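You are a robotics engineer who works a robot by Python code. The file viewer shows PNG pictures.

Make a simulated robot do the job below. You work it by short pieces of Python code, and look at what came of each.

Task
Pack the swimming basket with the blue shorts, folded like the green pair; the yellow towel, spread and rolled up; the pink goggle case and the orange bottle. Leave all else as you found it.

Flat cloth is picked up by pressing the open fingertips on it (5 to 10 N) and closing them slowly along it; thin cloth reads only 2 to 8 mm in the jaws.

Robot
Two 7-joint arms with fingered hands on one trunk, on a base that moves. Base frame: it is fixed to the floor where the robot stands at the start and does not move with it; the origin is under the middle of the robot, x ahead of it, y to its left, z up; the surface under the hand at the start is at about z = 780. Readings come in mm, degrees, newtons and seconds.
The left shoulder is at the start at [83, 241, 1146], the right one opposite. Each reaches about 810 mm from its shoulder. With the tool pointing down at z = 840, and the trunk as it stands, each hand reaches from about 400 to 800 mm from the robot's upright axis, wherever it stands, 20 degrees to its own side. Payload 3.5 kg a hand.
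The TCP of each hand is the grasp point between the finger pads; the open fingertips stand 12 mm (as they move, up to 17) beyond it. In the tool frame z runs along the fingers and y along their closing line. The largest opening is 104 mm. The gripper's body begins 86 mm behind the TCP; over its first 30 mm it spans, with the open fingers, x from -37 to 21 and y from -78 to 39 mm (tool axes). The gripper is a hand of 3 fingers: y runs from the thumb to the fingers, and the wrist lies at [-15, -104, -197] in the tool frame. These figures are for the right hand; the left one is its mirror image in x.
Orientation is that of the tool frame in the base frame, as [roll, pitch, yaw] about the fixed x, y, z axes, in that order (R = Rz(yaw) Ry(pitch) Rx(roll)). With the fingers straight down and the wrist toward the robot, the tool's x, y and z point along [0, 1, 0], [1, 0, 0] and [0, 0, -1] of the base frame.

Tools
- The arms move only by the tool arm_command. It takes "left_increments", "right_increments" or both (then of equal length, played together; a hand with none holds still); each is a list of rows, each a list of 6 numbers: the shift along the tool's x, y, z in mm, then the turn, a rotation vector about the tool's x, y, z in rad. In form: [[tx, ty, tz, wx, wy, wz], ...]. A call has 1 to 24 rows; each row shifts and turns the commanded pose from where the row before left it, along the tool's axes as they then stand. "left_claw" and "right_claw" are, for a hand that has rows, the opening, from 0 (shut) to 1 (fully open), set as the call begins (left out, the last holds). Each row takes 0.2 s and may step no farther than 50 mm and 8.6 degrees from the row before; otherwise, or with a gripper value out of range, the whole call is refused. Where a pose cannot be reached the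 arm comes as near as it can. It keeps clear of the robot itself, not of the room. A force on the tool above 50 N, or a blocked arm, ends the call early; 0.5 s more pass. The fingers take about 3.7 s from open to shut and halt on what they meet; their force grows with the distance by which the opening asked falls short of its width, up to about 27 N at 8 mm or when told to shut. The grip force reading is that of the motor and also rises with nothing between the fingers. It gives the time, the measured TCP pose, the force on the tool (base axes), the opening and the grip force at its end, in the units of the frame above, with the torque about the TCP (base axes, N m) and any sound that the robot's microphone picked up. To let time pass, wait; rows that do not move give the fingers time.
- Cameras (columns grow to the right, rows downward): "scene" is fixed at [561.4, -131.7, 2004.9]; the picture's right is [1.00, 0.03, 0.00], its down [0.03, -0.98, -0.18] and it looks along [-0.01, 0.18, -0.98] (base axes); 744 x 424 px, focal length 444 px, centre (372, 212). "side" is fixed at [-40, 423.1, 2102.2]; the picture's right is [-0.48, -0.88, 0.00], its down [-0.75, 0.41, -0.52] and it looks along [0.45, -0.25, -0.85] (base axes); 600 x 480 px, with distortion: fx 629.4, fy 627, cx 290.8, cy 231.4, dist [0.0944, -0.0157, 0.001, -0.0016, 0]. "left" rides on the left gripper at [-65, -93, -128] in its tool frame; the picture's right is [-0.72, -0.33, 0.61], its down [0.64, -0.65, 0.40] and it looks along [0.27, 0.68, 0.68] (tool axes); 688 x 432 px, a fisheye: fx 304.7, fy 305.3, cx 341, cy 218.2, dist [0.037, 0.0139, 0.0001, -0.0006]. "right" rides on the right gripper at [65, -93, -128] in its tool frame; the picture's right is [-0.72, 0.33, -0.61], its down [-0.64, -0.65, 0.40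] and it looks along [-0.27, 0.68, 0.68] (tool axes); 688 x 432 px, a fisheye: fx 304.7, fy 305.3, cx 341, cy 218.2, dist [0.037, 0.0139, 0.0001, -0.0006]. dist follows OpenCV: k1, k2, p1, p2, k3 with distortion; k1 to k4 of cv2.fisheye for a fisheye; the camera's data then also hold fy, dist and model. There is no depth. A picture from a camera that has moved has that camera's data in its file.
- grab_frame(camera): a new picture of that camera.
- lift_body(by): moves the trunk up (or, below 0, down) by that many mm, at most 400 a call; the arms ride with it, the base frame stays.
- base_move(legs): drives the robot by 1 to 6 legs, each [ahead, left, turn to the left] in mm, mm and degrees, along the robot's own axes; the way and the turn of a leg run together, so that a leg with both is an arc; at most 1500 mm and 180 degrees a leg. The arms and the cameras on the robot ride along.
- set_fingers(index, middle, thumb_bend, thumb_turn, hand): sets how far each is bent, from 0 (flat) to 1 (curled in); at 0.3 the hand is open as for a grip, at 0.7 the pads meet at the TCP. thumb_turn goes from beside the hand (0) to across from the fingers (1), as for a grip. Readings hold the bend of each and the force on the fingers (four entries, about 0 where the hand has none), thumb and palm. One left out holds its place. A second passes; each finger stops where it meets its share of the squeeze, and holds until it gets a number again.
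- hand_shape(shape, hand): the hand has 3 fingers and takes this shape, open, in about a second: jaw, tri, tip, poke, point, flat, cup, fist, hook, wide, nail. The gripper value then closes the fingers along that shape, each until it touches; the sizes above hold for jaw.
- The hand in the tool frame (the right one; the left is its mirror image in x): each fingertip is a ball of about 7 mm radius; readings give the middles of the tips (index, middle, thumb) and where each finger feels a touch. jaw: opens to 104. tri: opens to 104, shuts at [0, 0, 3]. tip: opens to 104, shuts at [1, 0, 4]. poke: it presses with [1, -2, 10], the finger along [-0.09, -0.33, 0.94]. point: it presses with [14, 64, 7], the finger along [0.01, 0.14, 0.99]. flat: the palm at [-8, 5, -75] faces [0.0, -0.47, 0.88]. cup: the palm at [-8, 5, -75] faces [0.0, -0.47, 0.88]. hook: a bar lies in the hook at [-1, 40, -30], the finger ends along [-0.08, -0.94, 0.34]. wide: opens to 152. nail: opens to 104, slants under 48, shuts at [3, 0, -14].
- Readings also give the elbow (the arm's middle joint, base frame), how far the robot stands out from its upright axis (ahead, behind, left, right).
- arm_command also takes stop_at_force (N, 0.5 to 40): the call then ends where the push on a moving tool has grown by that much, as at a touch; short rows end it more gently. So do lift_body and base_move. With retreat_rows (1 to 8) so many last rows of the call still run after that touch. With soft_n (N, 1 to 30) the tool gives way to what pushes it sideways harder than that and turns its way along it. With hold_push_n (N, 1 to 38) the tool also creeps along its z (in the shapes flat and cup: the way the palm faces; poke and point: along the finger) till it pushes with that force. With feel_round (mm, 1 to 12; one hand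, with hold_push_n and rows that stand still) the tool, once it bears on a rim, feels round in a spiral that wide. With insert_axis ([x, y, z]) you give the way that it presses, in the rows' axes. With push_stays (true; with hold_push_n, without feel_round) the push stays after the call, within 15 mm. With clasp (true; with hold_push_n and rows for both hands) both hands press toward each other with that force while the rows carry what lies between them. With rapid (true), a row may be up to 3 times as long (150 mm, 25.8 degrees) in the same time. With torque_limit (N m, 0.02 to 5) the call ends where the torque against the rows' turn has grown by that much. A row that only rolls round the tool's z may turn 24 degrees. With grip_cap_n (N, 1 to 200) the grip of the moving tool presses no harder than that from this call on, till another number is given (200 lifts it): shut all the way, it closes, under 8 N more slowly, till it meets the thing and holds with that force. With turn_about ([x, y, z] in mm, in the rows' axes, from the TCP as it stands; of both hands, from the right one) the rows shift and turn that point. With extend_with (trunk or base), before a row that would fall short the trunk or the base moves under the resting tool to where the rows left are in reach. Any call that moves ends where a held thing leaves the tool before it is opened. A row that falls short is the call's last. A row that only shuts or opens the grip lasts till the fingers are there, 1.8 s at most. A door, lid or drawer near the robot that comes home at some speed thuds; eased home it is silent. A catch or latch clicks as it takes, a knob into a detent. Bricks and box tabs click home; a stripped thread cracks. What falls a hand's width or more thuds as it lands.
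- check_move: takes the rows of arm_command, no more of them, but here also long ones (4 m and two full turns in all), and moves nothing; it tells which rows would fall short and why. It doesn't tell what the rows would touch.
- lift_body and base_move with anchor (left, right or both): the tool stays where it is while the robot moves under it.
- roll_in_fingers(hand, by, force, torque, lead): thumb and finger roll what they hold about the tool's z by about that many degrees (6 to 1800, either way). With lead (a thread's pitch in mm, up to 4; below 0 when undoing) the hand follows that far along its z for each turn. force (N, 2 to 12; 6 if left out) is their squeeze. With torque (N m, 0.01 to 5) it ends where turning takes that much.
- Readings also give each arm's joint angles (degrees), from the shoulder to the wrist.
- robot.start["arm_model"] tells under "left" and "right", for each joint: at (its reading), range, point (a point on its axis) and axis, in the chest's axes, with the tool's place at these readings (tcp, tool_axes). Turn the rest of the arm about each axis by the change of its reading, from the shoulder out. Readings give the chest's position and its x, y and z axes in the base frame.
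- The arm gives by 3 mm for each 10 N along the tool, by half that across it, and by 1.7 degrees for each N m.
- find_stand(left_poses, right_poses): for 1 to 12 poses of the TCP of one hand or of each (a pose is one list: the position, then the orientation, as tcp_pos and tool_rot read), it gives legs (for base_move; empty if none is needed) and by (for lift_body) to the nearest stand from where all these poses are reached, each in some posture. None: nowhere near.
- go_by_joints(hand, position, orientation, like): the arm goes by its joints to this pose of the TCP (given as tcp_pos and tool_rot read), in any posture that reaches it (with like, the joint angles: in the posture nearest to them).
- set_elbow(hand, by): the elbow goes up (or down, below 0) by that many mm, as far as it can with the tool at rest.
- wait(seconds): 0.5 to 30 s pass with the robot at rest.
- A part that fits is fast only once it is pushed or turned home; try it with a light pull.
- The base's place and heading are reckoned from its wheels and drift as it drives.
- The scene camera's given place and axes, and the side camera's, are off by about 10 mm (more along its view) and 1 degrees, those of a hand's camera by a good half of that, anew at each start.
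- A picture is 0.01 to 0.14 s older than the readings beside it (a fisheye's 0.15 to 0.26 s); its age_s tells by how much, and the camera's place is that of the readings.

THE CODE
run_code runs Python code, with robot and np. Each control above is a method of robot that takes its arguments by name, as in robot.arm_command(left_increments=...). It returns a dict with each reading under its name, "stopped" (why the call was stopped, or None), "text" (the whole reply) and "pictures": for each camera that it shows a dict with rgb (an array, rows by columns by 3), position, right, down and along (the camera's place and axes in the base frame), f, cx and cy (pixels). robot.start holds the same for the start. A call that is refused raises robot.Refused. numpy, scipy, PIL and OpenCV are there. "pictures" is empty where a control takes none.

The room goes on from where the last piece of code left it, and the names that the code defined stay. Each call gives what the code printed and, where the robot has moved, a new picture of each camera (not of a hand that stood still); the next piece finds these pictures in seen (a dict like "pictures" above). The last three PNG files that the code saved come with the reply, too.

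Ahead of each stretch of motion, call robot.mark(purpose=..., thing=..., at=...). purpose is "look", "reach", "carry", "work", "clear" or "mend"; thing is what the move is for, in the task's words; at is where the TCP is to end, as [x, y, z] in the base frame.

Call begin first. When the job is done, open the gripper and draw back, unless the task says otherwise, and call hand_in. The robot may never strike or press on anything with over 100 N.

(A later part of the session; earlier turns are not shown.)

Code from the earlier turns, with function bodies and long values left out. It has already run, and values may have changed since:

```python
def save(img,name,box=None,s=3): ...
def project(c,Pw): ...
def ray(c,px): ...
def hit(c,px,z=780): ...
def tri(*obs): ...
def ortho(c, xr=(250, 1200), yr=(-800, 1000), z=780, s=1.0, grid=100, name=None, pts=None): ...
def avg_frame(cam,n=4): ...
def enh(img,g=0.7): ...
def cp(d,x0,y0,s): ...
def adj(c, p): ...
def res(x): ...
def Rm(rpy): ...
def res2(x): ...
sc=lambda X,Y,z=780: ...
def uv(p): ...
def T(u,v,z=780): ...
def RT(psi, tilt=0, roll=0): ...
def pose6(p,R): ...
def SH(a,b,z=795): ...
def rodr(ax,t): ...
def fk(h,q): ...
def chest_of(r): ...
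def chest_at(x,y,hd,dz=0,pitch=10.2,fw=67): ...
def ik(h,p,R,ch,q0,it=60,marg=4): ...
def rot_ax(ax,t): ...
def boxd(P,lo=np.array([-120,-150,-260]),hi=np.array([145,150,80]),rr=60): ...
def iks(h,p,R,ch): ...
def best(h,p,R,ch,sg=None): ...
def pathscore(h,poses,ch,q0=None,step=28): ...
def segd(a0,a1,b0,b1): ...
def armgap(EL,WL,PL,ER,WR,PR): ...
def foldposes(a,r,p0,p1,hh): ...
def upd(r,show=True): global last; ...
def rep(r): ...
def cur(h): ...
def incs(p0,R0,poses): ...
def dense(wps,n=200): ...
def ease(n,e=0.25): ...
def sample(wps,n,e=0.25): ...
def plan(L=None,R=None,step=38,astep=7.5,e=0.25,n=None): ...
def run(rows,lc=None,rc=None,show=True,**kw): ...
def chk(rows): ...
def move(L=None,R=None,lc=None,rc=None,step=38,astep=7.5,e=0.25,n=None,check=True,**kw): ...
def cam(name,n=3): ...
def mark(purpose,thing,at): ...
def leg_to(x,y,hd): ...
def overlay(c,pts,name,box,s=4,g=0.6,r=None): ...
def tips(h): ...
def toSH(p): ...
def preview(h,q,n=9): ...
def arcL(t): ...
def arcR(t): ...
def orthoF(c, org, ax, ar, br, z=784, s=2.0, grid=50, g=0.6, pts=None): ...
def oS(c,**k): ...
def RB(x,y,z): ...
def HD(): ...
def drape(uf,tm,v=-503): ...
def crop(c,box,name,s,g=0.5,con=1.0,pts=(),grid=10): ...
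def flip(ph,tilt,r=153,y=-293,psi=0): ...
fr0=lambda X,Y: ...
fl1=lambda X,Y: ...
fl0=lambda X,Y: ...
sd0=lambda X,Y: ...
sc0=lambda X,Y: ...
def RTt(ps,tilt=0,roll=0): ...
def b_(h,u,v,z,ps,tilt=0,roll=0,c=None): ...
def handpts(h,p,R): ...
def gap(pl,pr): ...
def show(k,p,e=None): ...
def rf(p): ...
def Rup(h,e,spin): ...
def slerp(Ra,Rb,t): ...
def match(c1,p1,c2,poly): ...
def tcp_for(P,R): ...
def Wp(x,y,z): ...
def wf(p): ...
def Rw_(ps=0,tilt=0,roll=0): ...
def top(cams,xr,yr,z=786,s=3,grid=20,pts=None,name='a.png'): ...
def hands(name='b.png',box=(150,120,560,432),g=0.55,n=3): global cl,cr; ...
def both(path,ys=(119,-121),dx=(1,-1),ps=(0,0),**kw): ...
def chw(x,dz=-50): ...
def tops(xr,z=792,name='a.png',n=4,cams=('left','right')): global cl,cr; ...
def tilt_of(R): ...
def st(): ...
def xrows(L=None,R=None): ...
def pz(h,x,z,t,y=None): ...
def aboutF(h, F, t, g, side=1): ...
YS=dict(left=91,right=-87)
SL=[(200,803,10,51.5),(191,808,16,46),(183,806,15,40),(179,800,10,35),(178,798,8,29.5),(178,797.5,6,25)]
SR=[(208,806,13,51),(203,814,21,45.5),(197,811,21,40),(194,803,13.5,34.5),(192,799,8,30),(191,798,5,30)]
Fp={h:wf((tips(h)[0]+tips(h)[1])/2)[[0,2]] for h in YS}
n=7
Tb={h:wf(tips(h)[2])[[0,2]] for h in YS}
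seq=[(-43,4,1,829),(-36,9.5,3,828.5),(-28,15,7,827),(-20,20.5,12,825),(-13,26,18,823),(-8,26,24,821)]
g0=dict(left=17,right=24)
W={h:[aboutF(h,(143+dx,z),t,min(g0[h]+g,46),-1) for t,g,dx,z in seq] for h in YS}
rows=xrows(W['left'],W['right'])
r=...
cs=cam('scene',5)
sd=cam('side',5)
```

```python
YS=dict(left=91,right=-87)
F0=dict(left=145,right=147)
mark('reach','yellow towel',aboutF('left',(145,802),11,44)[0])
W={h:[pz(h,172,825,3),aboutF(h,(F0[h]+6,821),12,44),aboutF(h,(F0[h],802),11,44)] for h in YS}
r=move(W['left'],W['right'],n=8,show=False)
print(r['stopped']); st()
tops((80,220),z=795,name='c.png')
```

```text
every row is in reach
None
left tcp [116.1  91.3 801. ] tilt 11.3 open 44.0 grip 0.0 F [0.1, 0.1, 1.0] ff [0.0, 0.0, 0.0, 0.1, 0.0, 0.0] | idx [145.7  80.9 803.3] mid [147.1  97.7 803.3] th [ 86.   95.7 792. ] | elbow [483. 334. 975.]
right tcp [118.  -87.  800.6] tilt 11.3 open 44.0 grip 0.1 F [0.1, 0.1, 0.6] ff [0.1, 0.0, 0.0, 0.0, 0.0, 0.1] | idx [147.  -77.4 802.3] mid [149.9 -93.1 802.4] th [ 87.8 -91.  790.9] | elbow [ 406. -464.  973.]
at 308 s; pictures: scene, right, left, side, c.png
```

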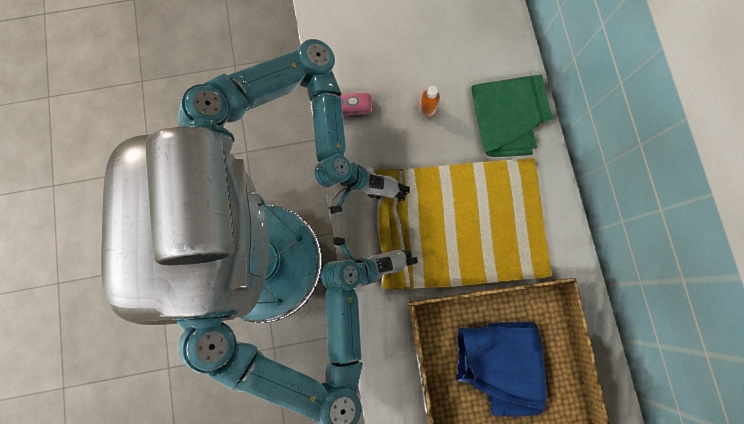

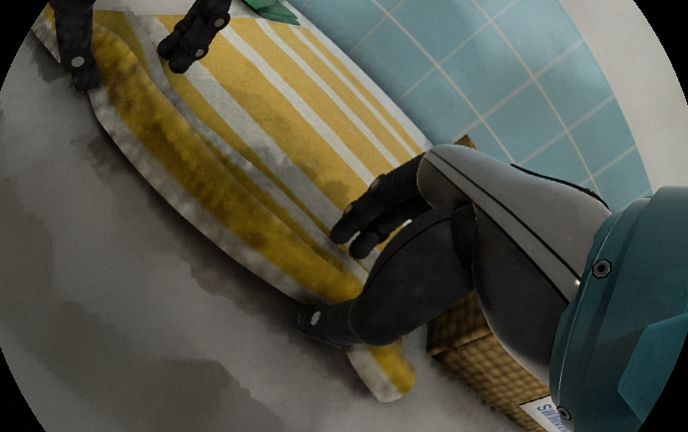

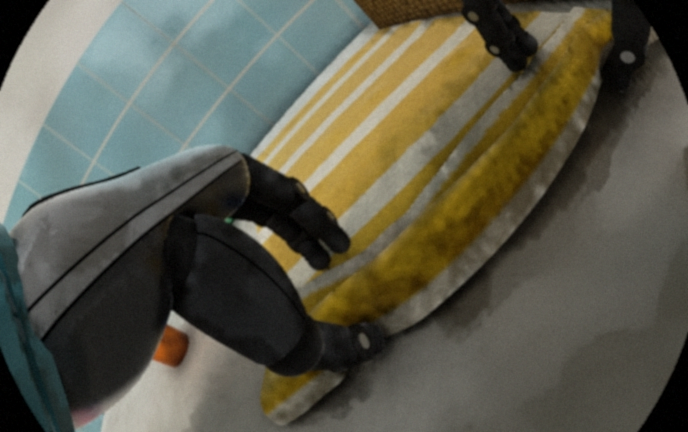

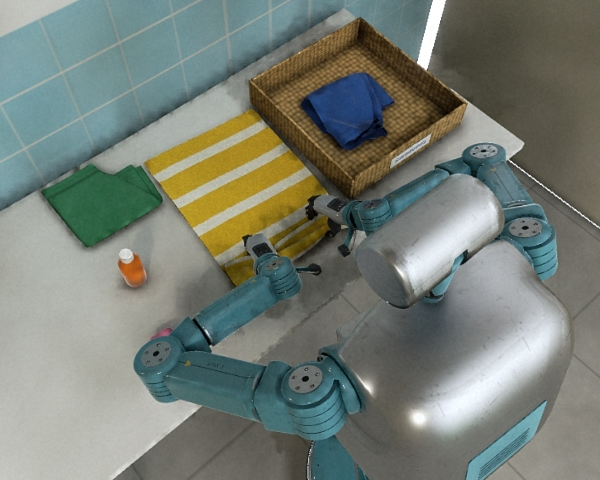

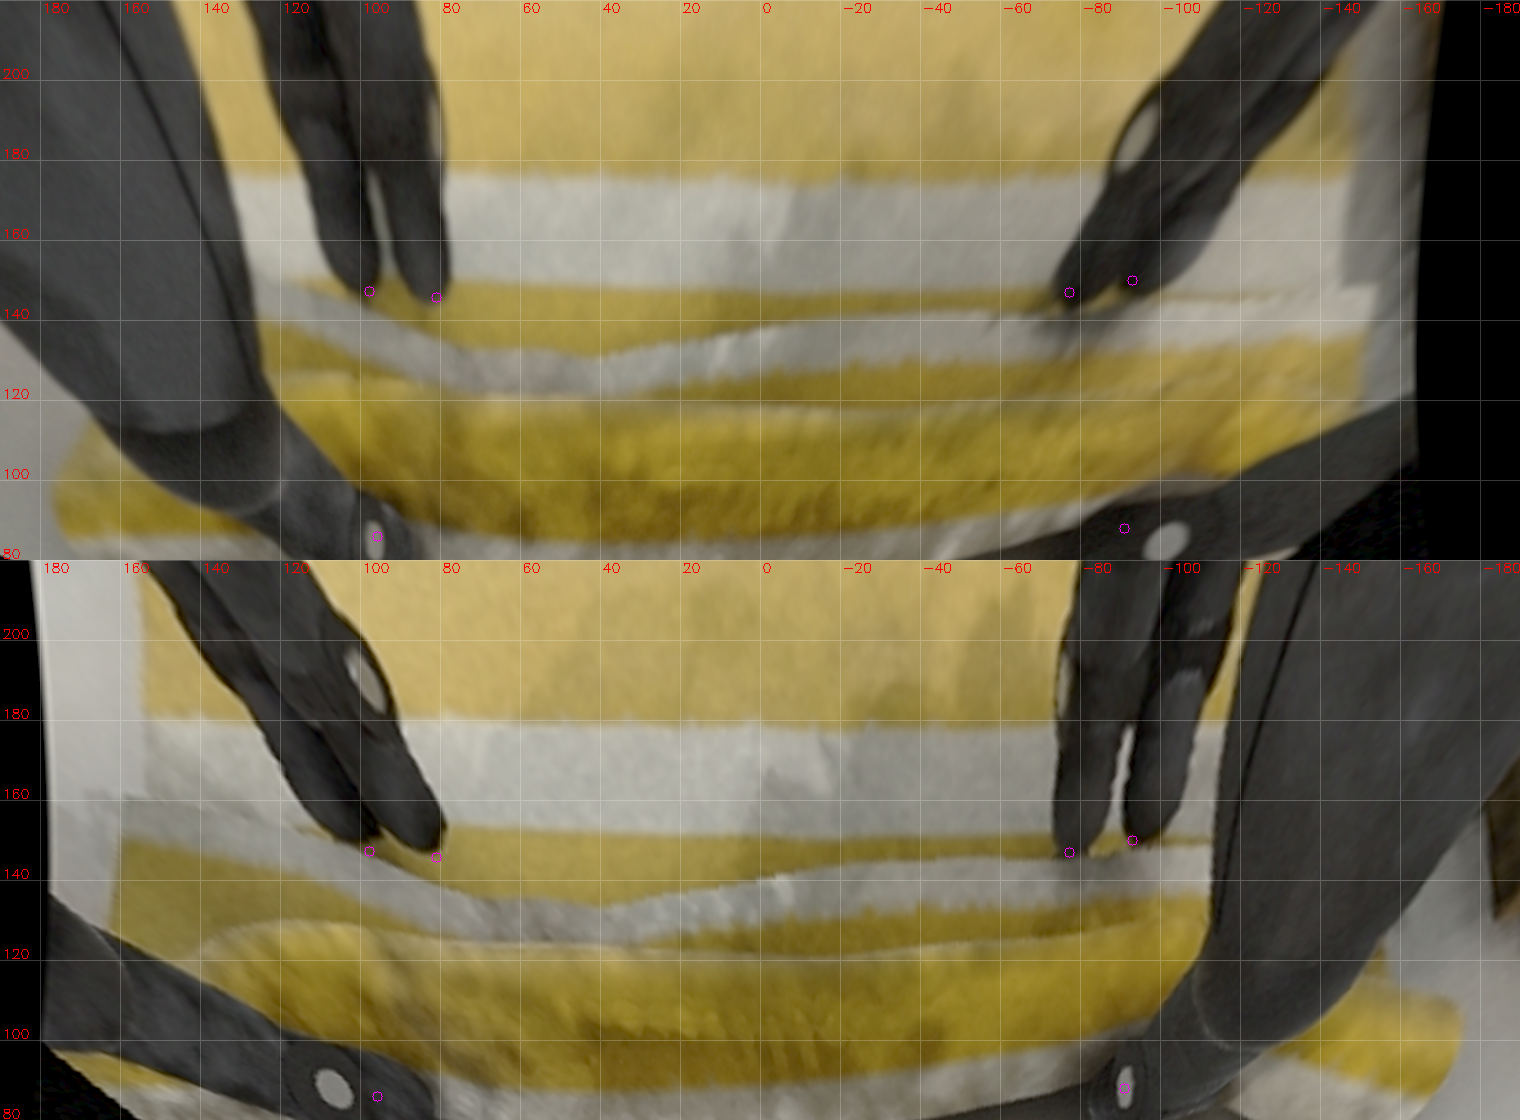

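```python
cs=cam('scene',5); sd=cam('side',5)
top([cs],(30,240),(-200,200),z=795,s=3.5,grid=20,name='a.png',pts=tips('left')+tips('right'))
tops((40,200),z=795,name='c.png')
hands('b.png',box=(40,0,480,432))
```

```text
at 308 s; pictures: a.png, c.png, b.png
```

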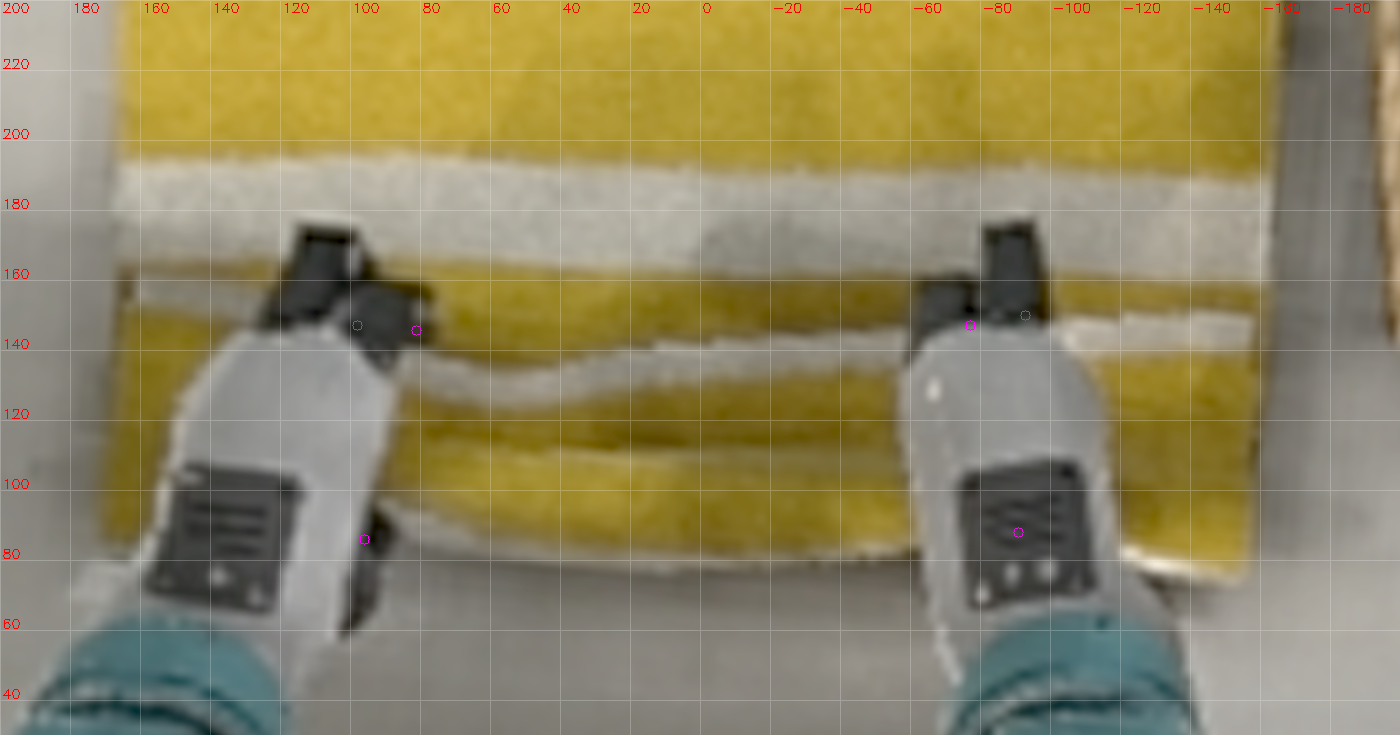

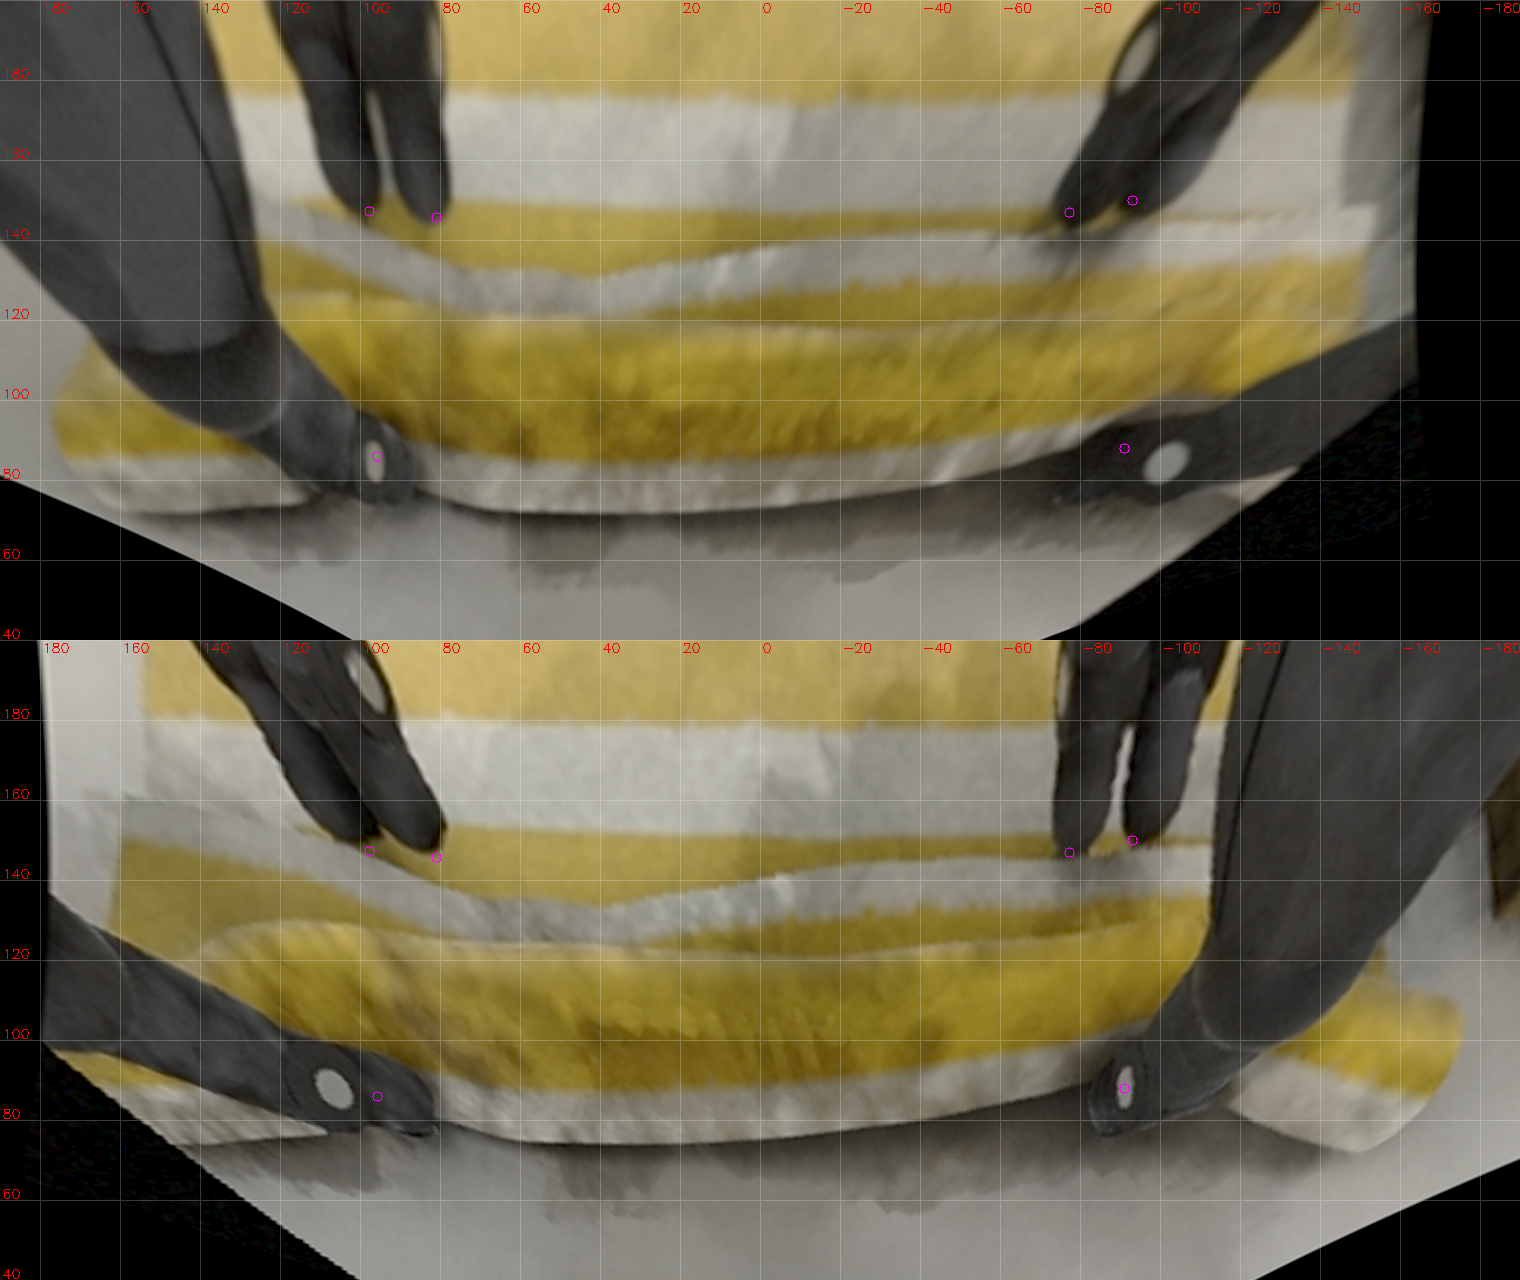

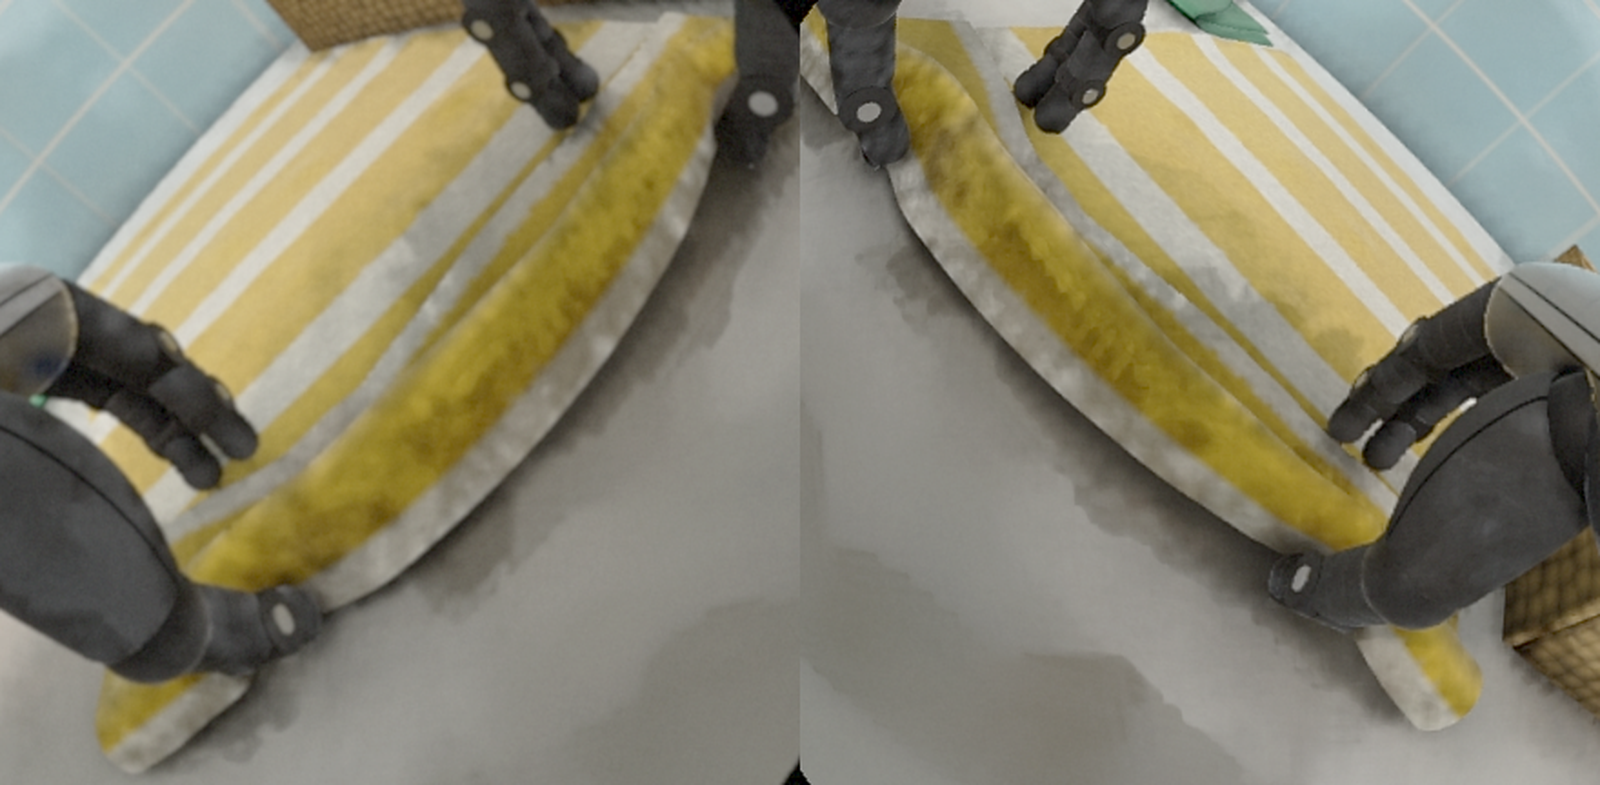

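```python
mark('mend','yellow towel',Wp(103,91,804))
S=[(147,803,9,49.5),(147,801,4,55),(147,799,-1,58),(146,797.8,-4,58)]
W={h:[aboutF(h,(x+d,z),t,g) for x,z,t,g in S] for h,d in(('left',-1),('right',1))}
rows=xrows(W['left'],W['right'])
if chk(rows): r=run(rows,58/104,58/104,show=False)
st()
tops((40,200),z=800,name='c.png')
hands('b.png',box=(40,0,480,432))
```

```text
every row is in reach
left tcp [109.6  90.7 804.4] tilt -4.4 open 57.8 grip 0.1 F [0.1, 0.5, 0.1] ff [0.1, 0.1, 0.1, 0.0, 0.0, 0.0] | idx [142.8  79.9 797.1] mid [146.   96.8 796.8] th [ 72.1  95.3 804. ] | elbow [500. 321. 995.]
right tcp [112.2 -87.  804.8] tilt -4.1 open 55.9 grip 0.1 F [0.1, -0.9, 0.1] ff [0.0, 0.0, 0.0, 0.1, 0.1, 0.1] | idx [145.4 -76.2 798.3] mid [149.5 -92.1 798.1] th [ 75.6 -91.9 804.4] | elbow [ 424. -454.  993.]
at 309 s; pictures: scene, right, left, side, c.png, b.png
```

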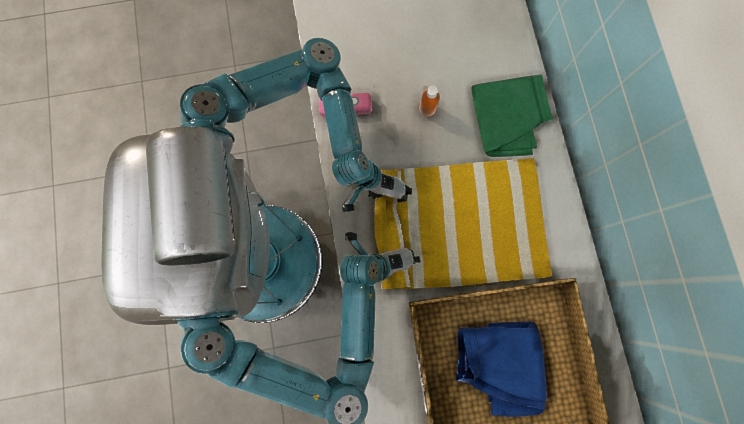

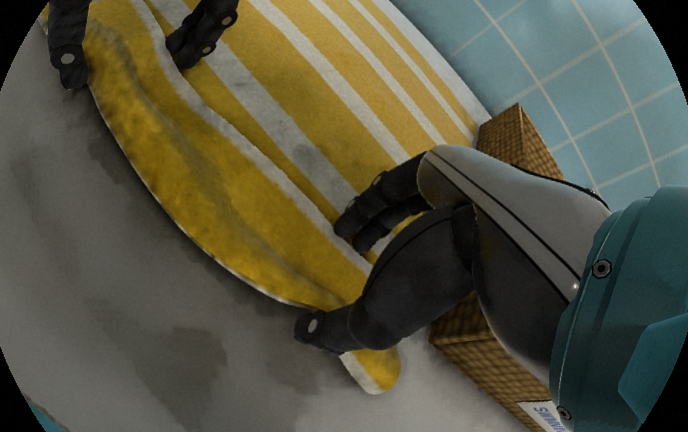

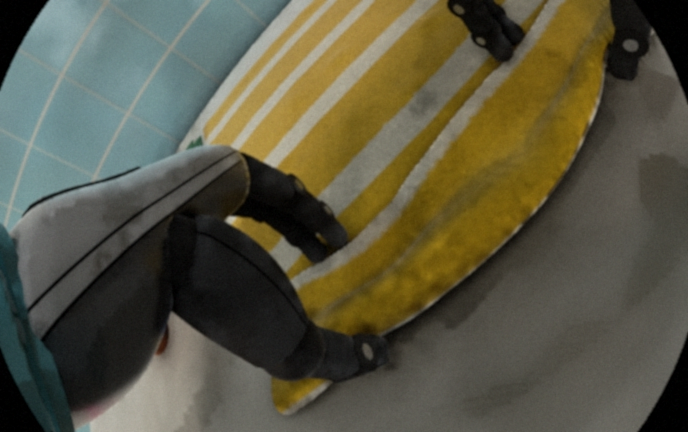

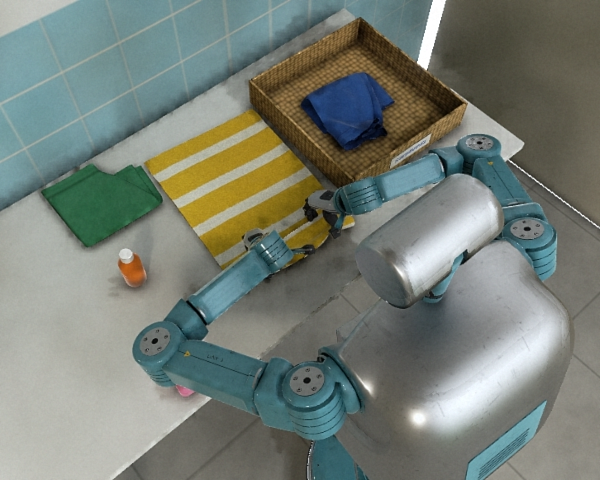

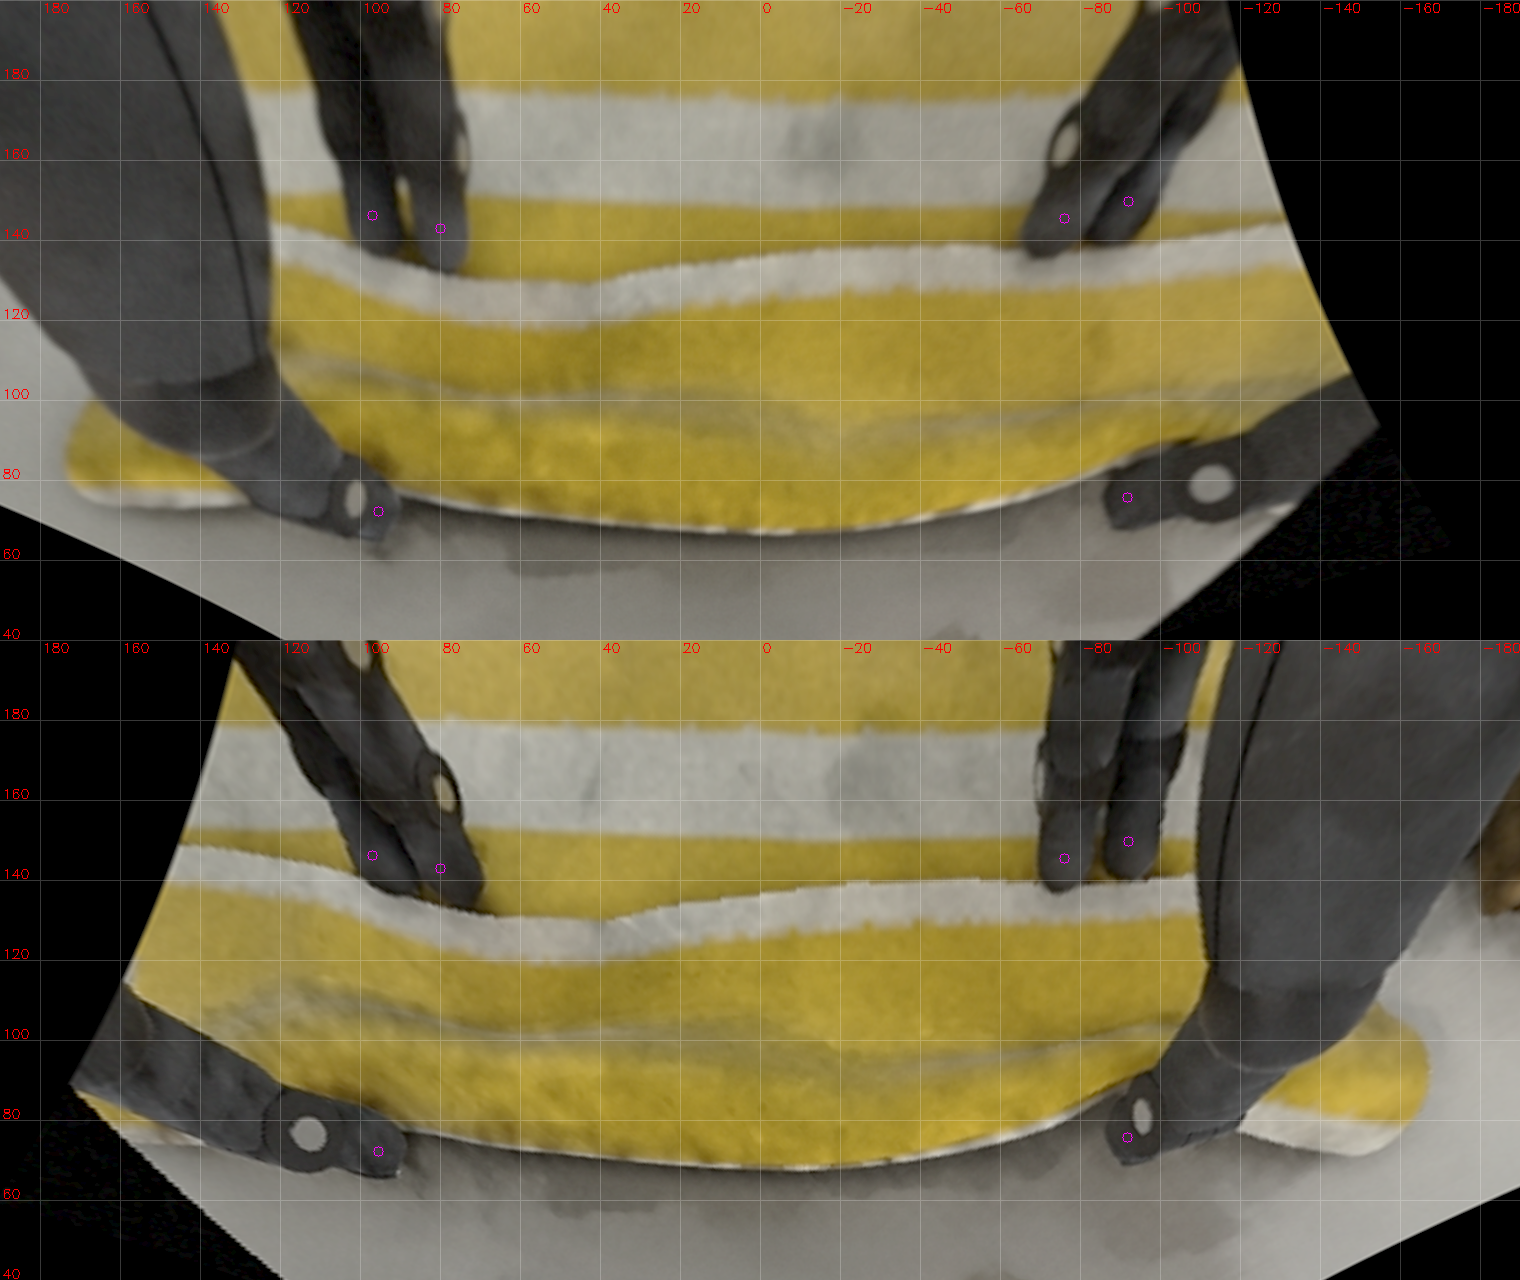

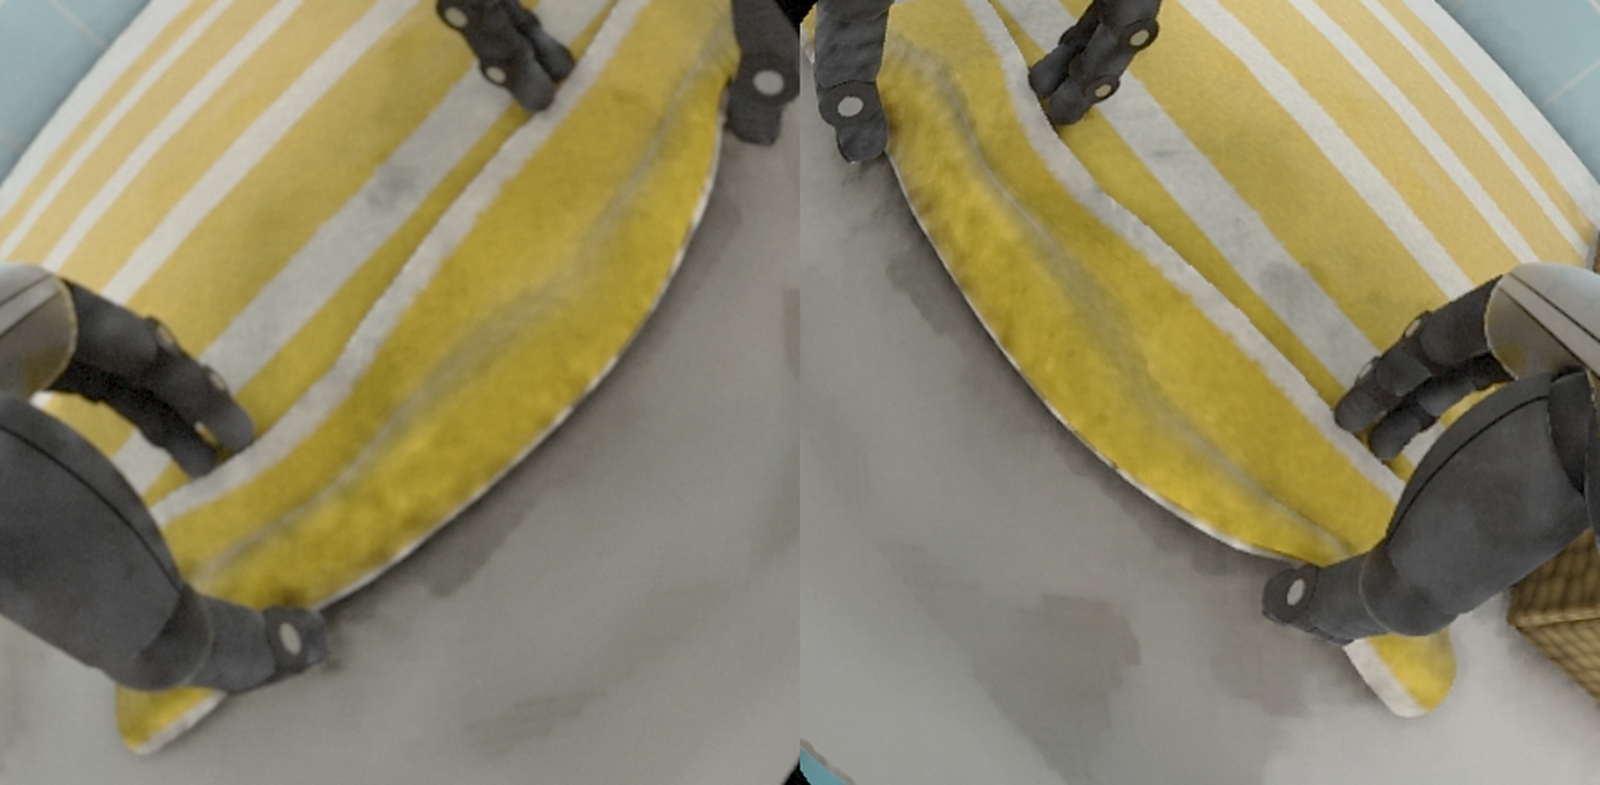

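```python
gs=[52.4,46.8,41.2,35.6,30,24.4,18.8,13.2,7.6,4,3,3,3]
ts=[1,3,2,0,-1,-3,-6,-10,-14,-17,-18,-18,-18]
FL=[(142,802),(135,803),(129,800),(124,797.8),(121,797.3),(118,797.3),(115,797.5),(113,797.5),(111,797.5),(110,798),(109.5,798),(109.5,798),(109.5,798)]
FR=[(146,801),(139,801),(133,798.5),(128,797.3),(124,797.3),(121,797.3),(118,797.5),(116,797.5),(114,797.5),(113,798),(112.5,798),(112.5,798),(112.5,798)]
W={h:[aboutF(h,f,t,g) for f,t,g in zip(F,ts,gs)] for h,F in(('left',FL),('right',FR))}
rows=xrows(W['left'],W['right'])
mark('work','yellow towel',W['left'][-1][0])
if chk(rows): r=run(rows,0,0,show=False)
print(r['stopped']);st()
sd=cam('side',5); crop(sd,(200,170,370,300),'a.png',7,g=0.7)
tops((40,200),z=805,name='c.png')
hands('b.png',box=(40,0,480,432))
```

```text
every row is in reach
None
left tcp [102.3  91.  804.5] tilt -17.8 open 0.0 grip 26.5 F [-0.8, 0.6, 0.9] ff [0.0, 0.0, 0.0, 0.0, 0.0, 0.0] | idx [102.7  85.  799.8] mid [103.9 102.5 800.6] th [ 89.   92.1 806.2] | elbow [ 508.  304. 1001.]
right tcp [104.9 -86.8 804.6] tilt -18.1 open 0.0 grip 26.6 F [0.2, 0.1, -0.1] ff [0.0, 0.0, 0.1, 0.0, 0.0, 0.2] | idx [106.3 -80.5 799.7] mid [ 108.5 -100.3  800.3] th [ 89.9 -87.1 805.6] | elbow [ 438. -439. 1002.]
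at 312 s; pictures: scene, right, left, side, a.png, c.png, b.png
```

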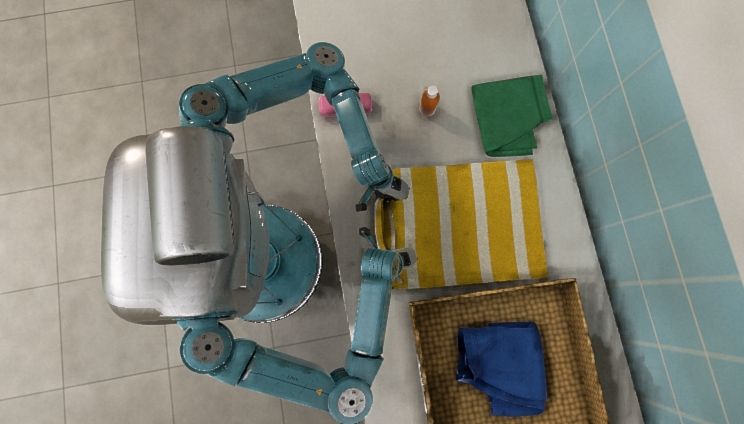

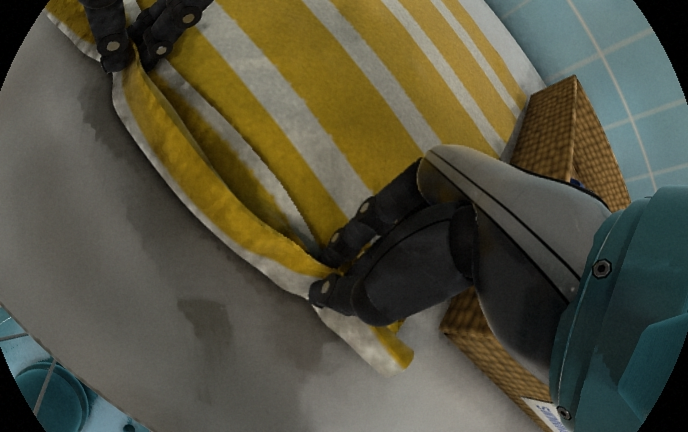

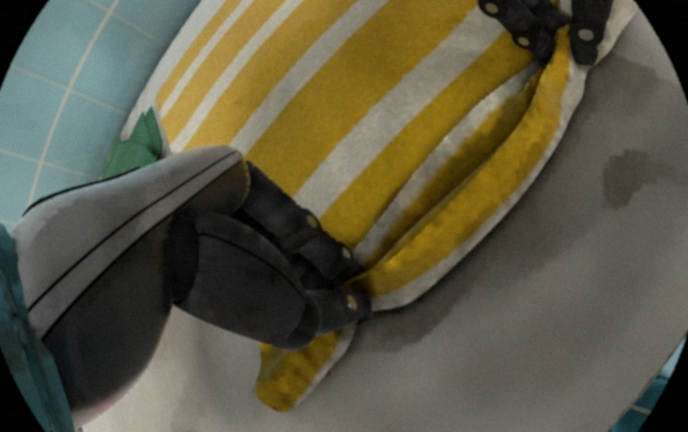

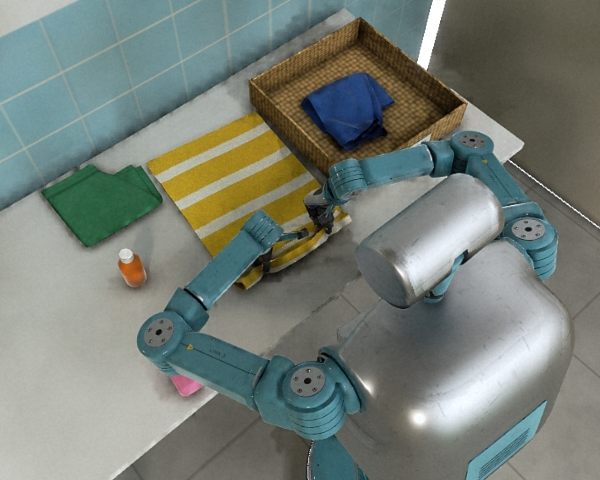

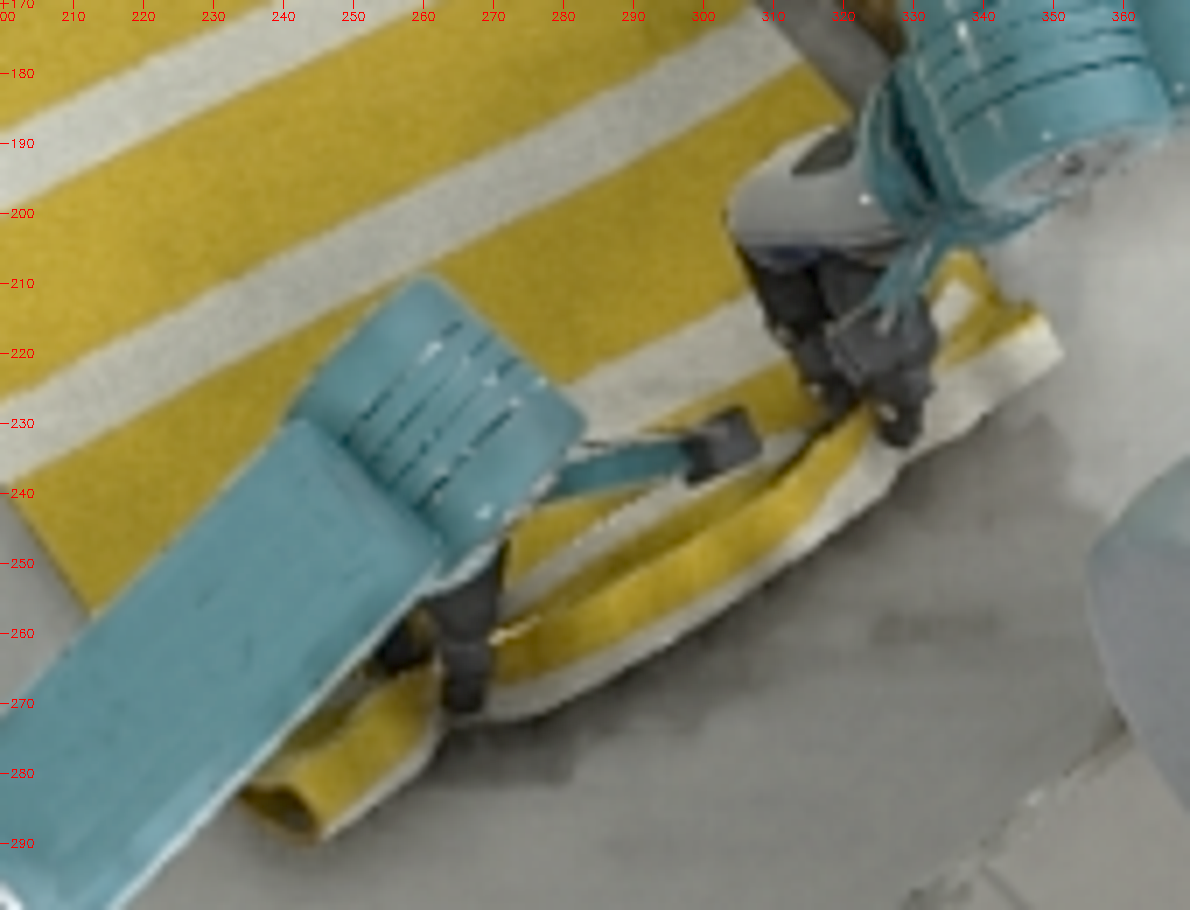

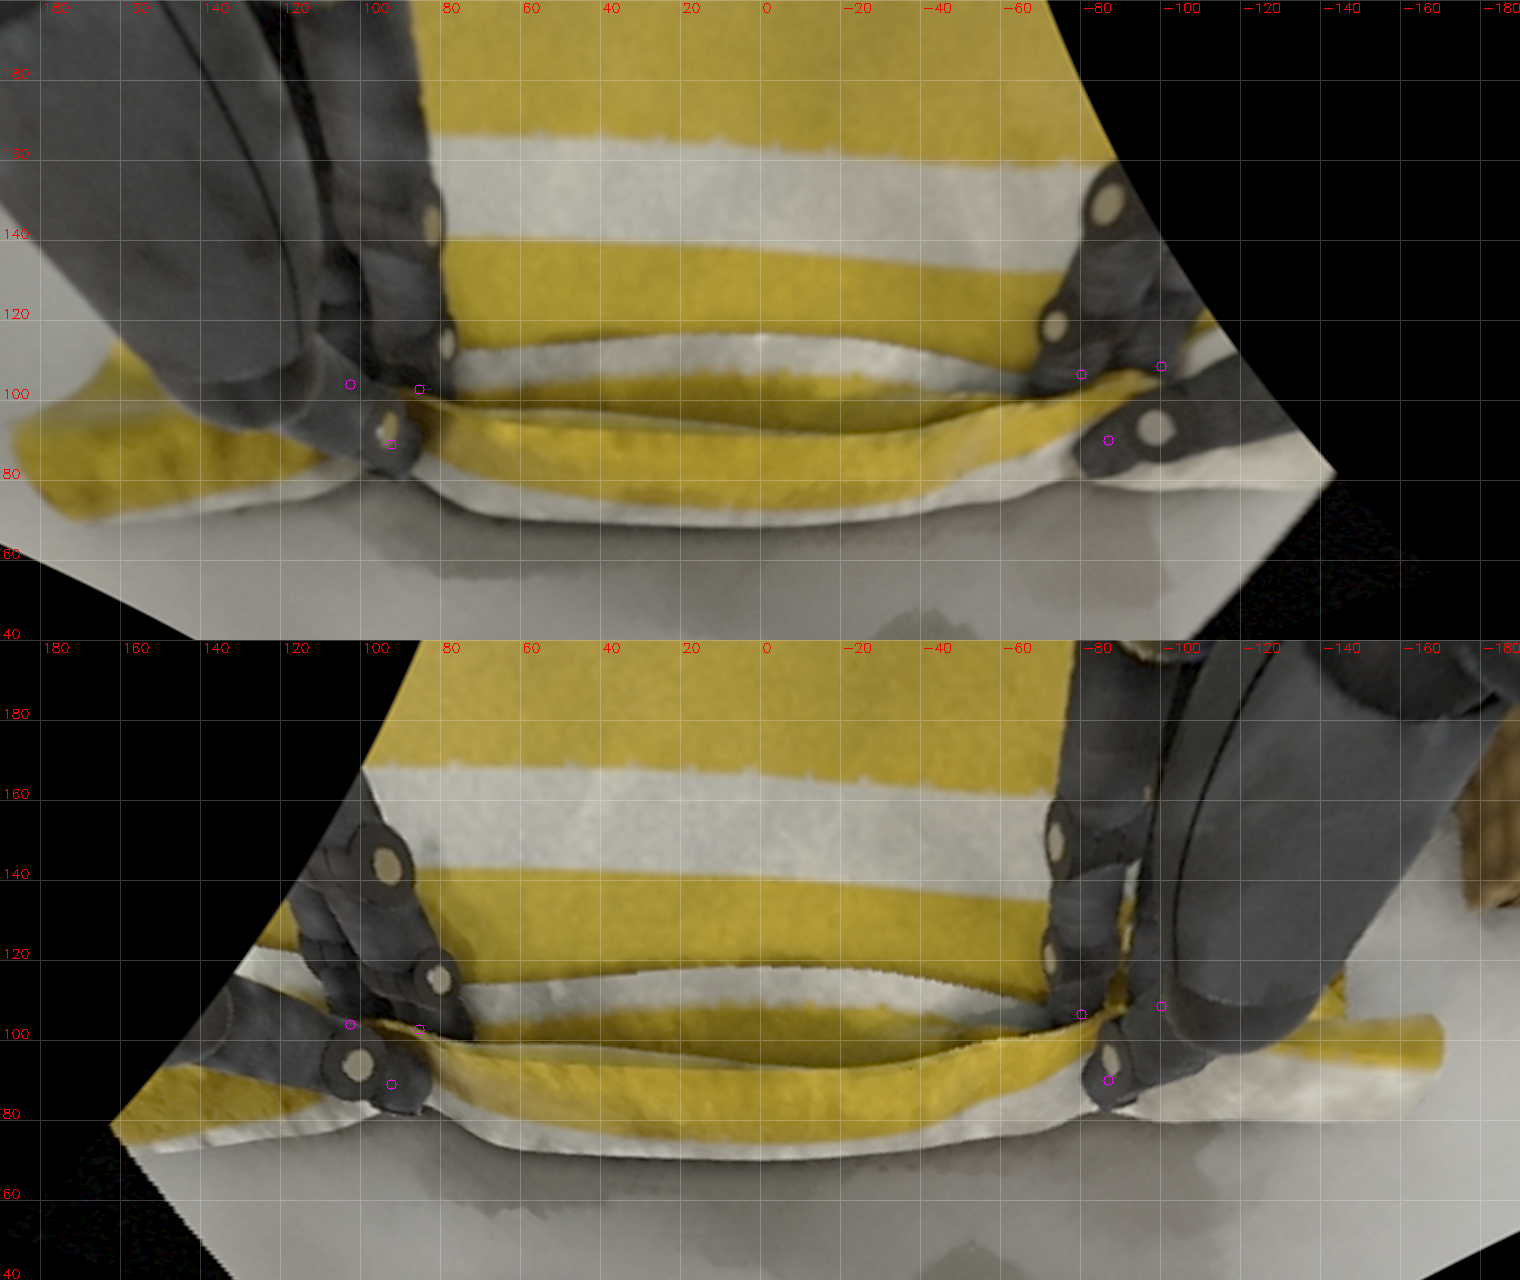

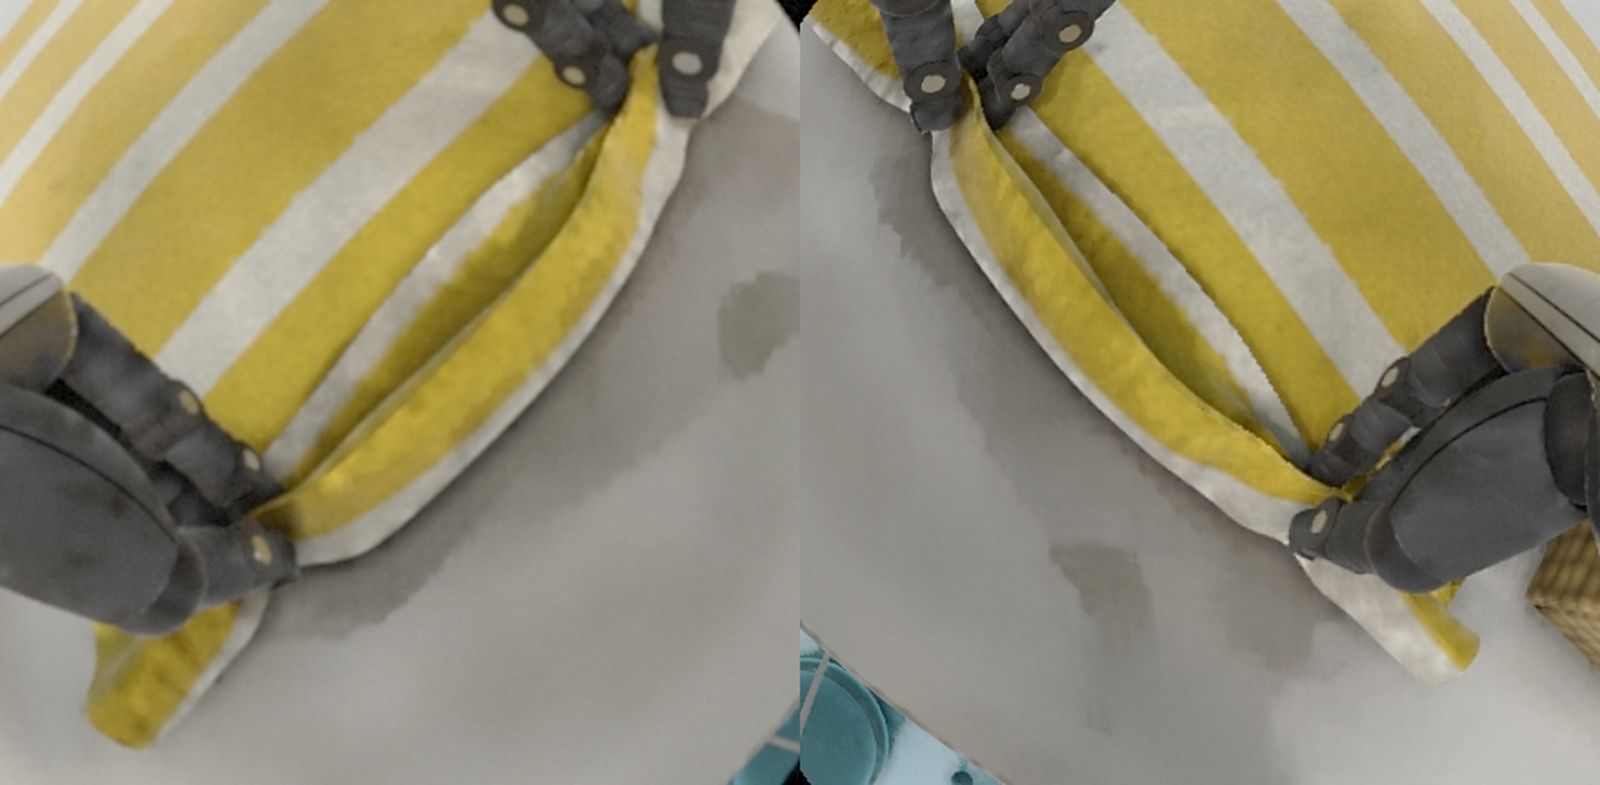

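```python
mark('work','yellow towel',Wp(140,92,820))
r=move([pz('left',108,824,-32,92.5),pz('left',124,834,-44,93),pz('left',140,822,-49,93)],[pz('right',109,824,-32,-88),pz('right',122,834,-44,-88.5),pz('right',138,822,-49,-88.5)],n=9,show=False)
print(r['stopped']);st()
sd=cam('side',5); crop(sd,(200,170,370,300),'a.png',7,g=0.7)
tops((60,200),z=815,name='c.png')
hands('b.png',box=(40,0,480,432))
```

```text
every row is in reach
None
left tcp [139.4  92.5 822. ] tilt -48.9 open 0.0 grip 26.9 F [0.4, -1.2, 0.6] ff [0.1, 0.1, 0.0, 0.0, 0.0, 0.0] | idx [137.   87.3 817.4] mid [138.2 103.9 818.9] th [128.1  93.4 828.9] | elbow [ 538.  209. 1027.]
right tcp [138.3 -88.5 821.2] tilt -48.8 open 0.0 grip 26.8 F [1.4, 0.1, -0.8] ff [0.0, 0.0, 0.0, 0.1, 0.1, 0.0] | idx [135.1 -82.  818. ] mid [136.3 -99.8 818.9] th [123.3 -89.  830.1] | elbow [ 482. -352. 1023.]
at 315 s; pictures: scene, right, left, side, a.png, c.png, b.png
```

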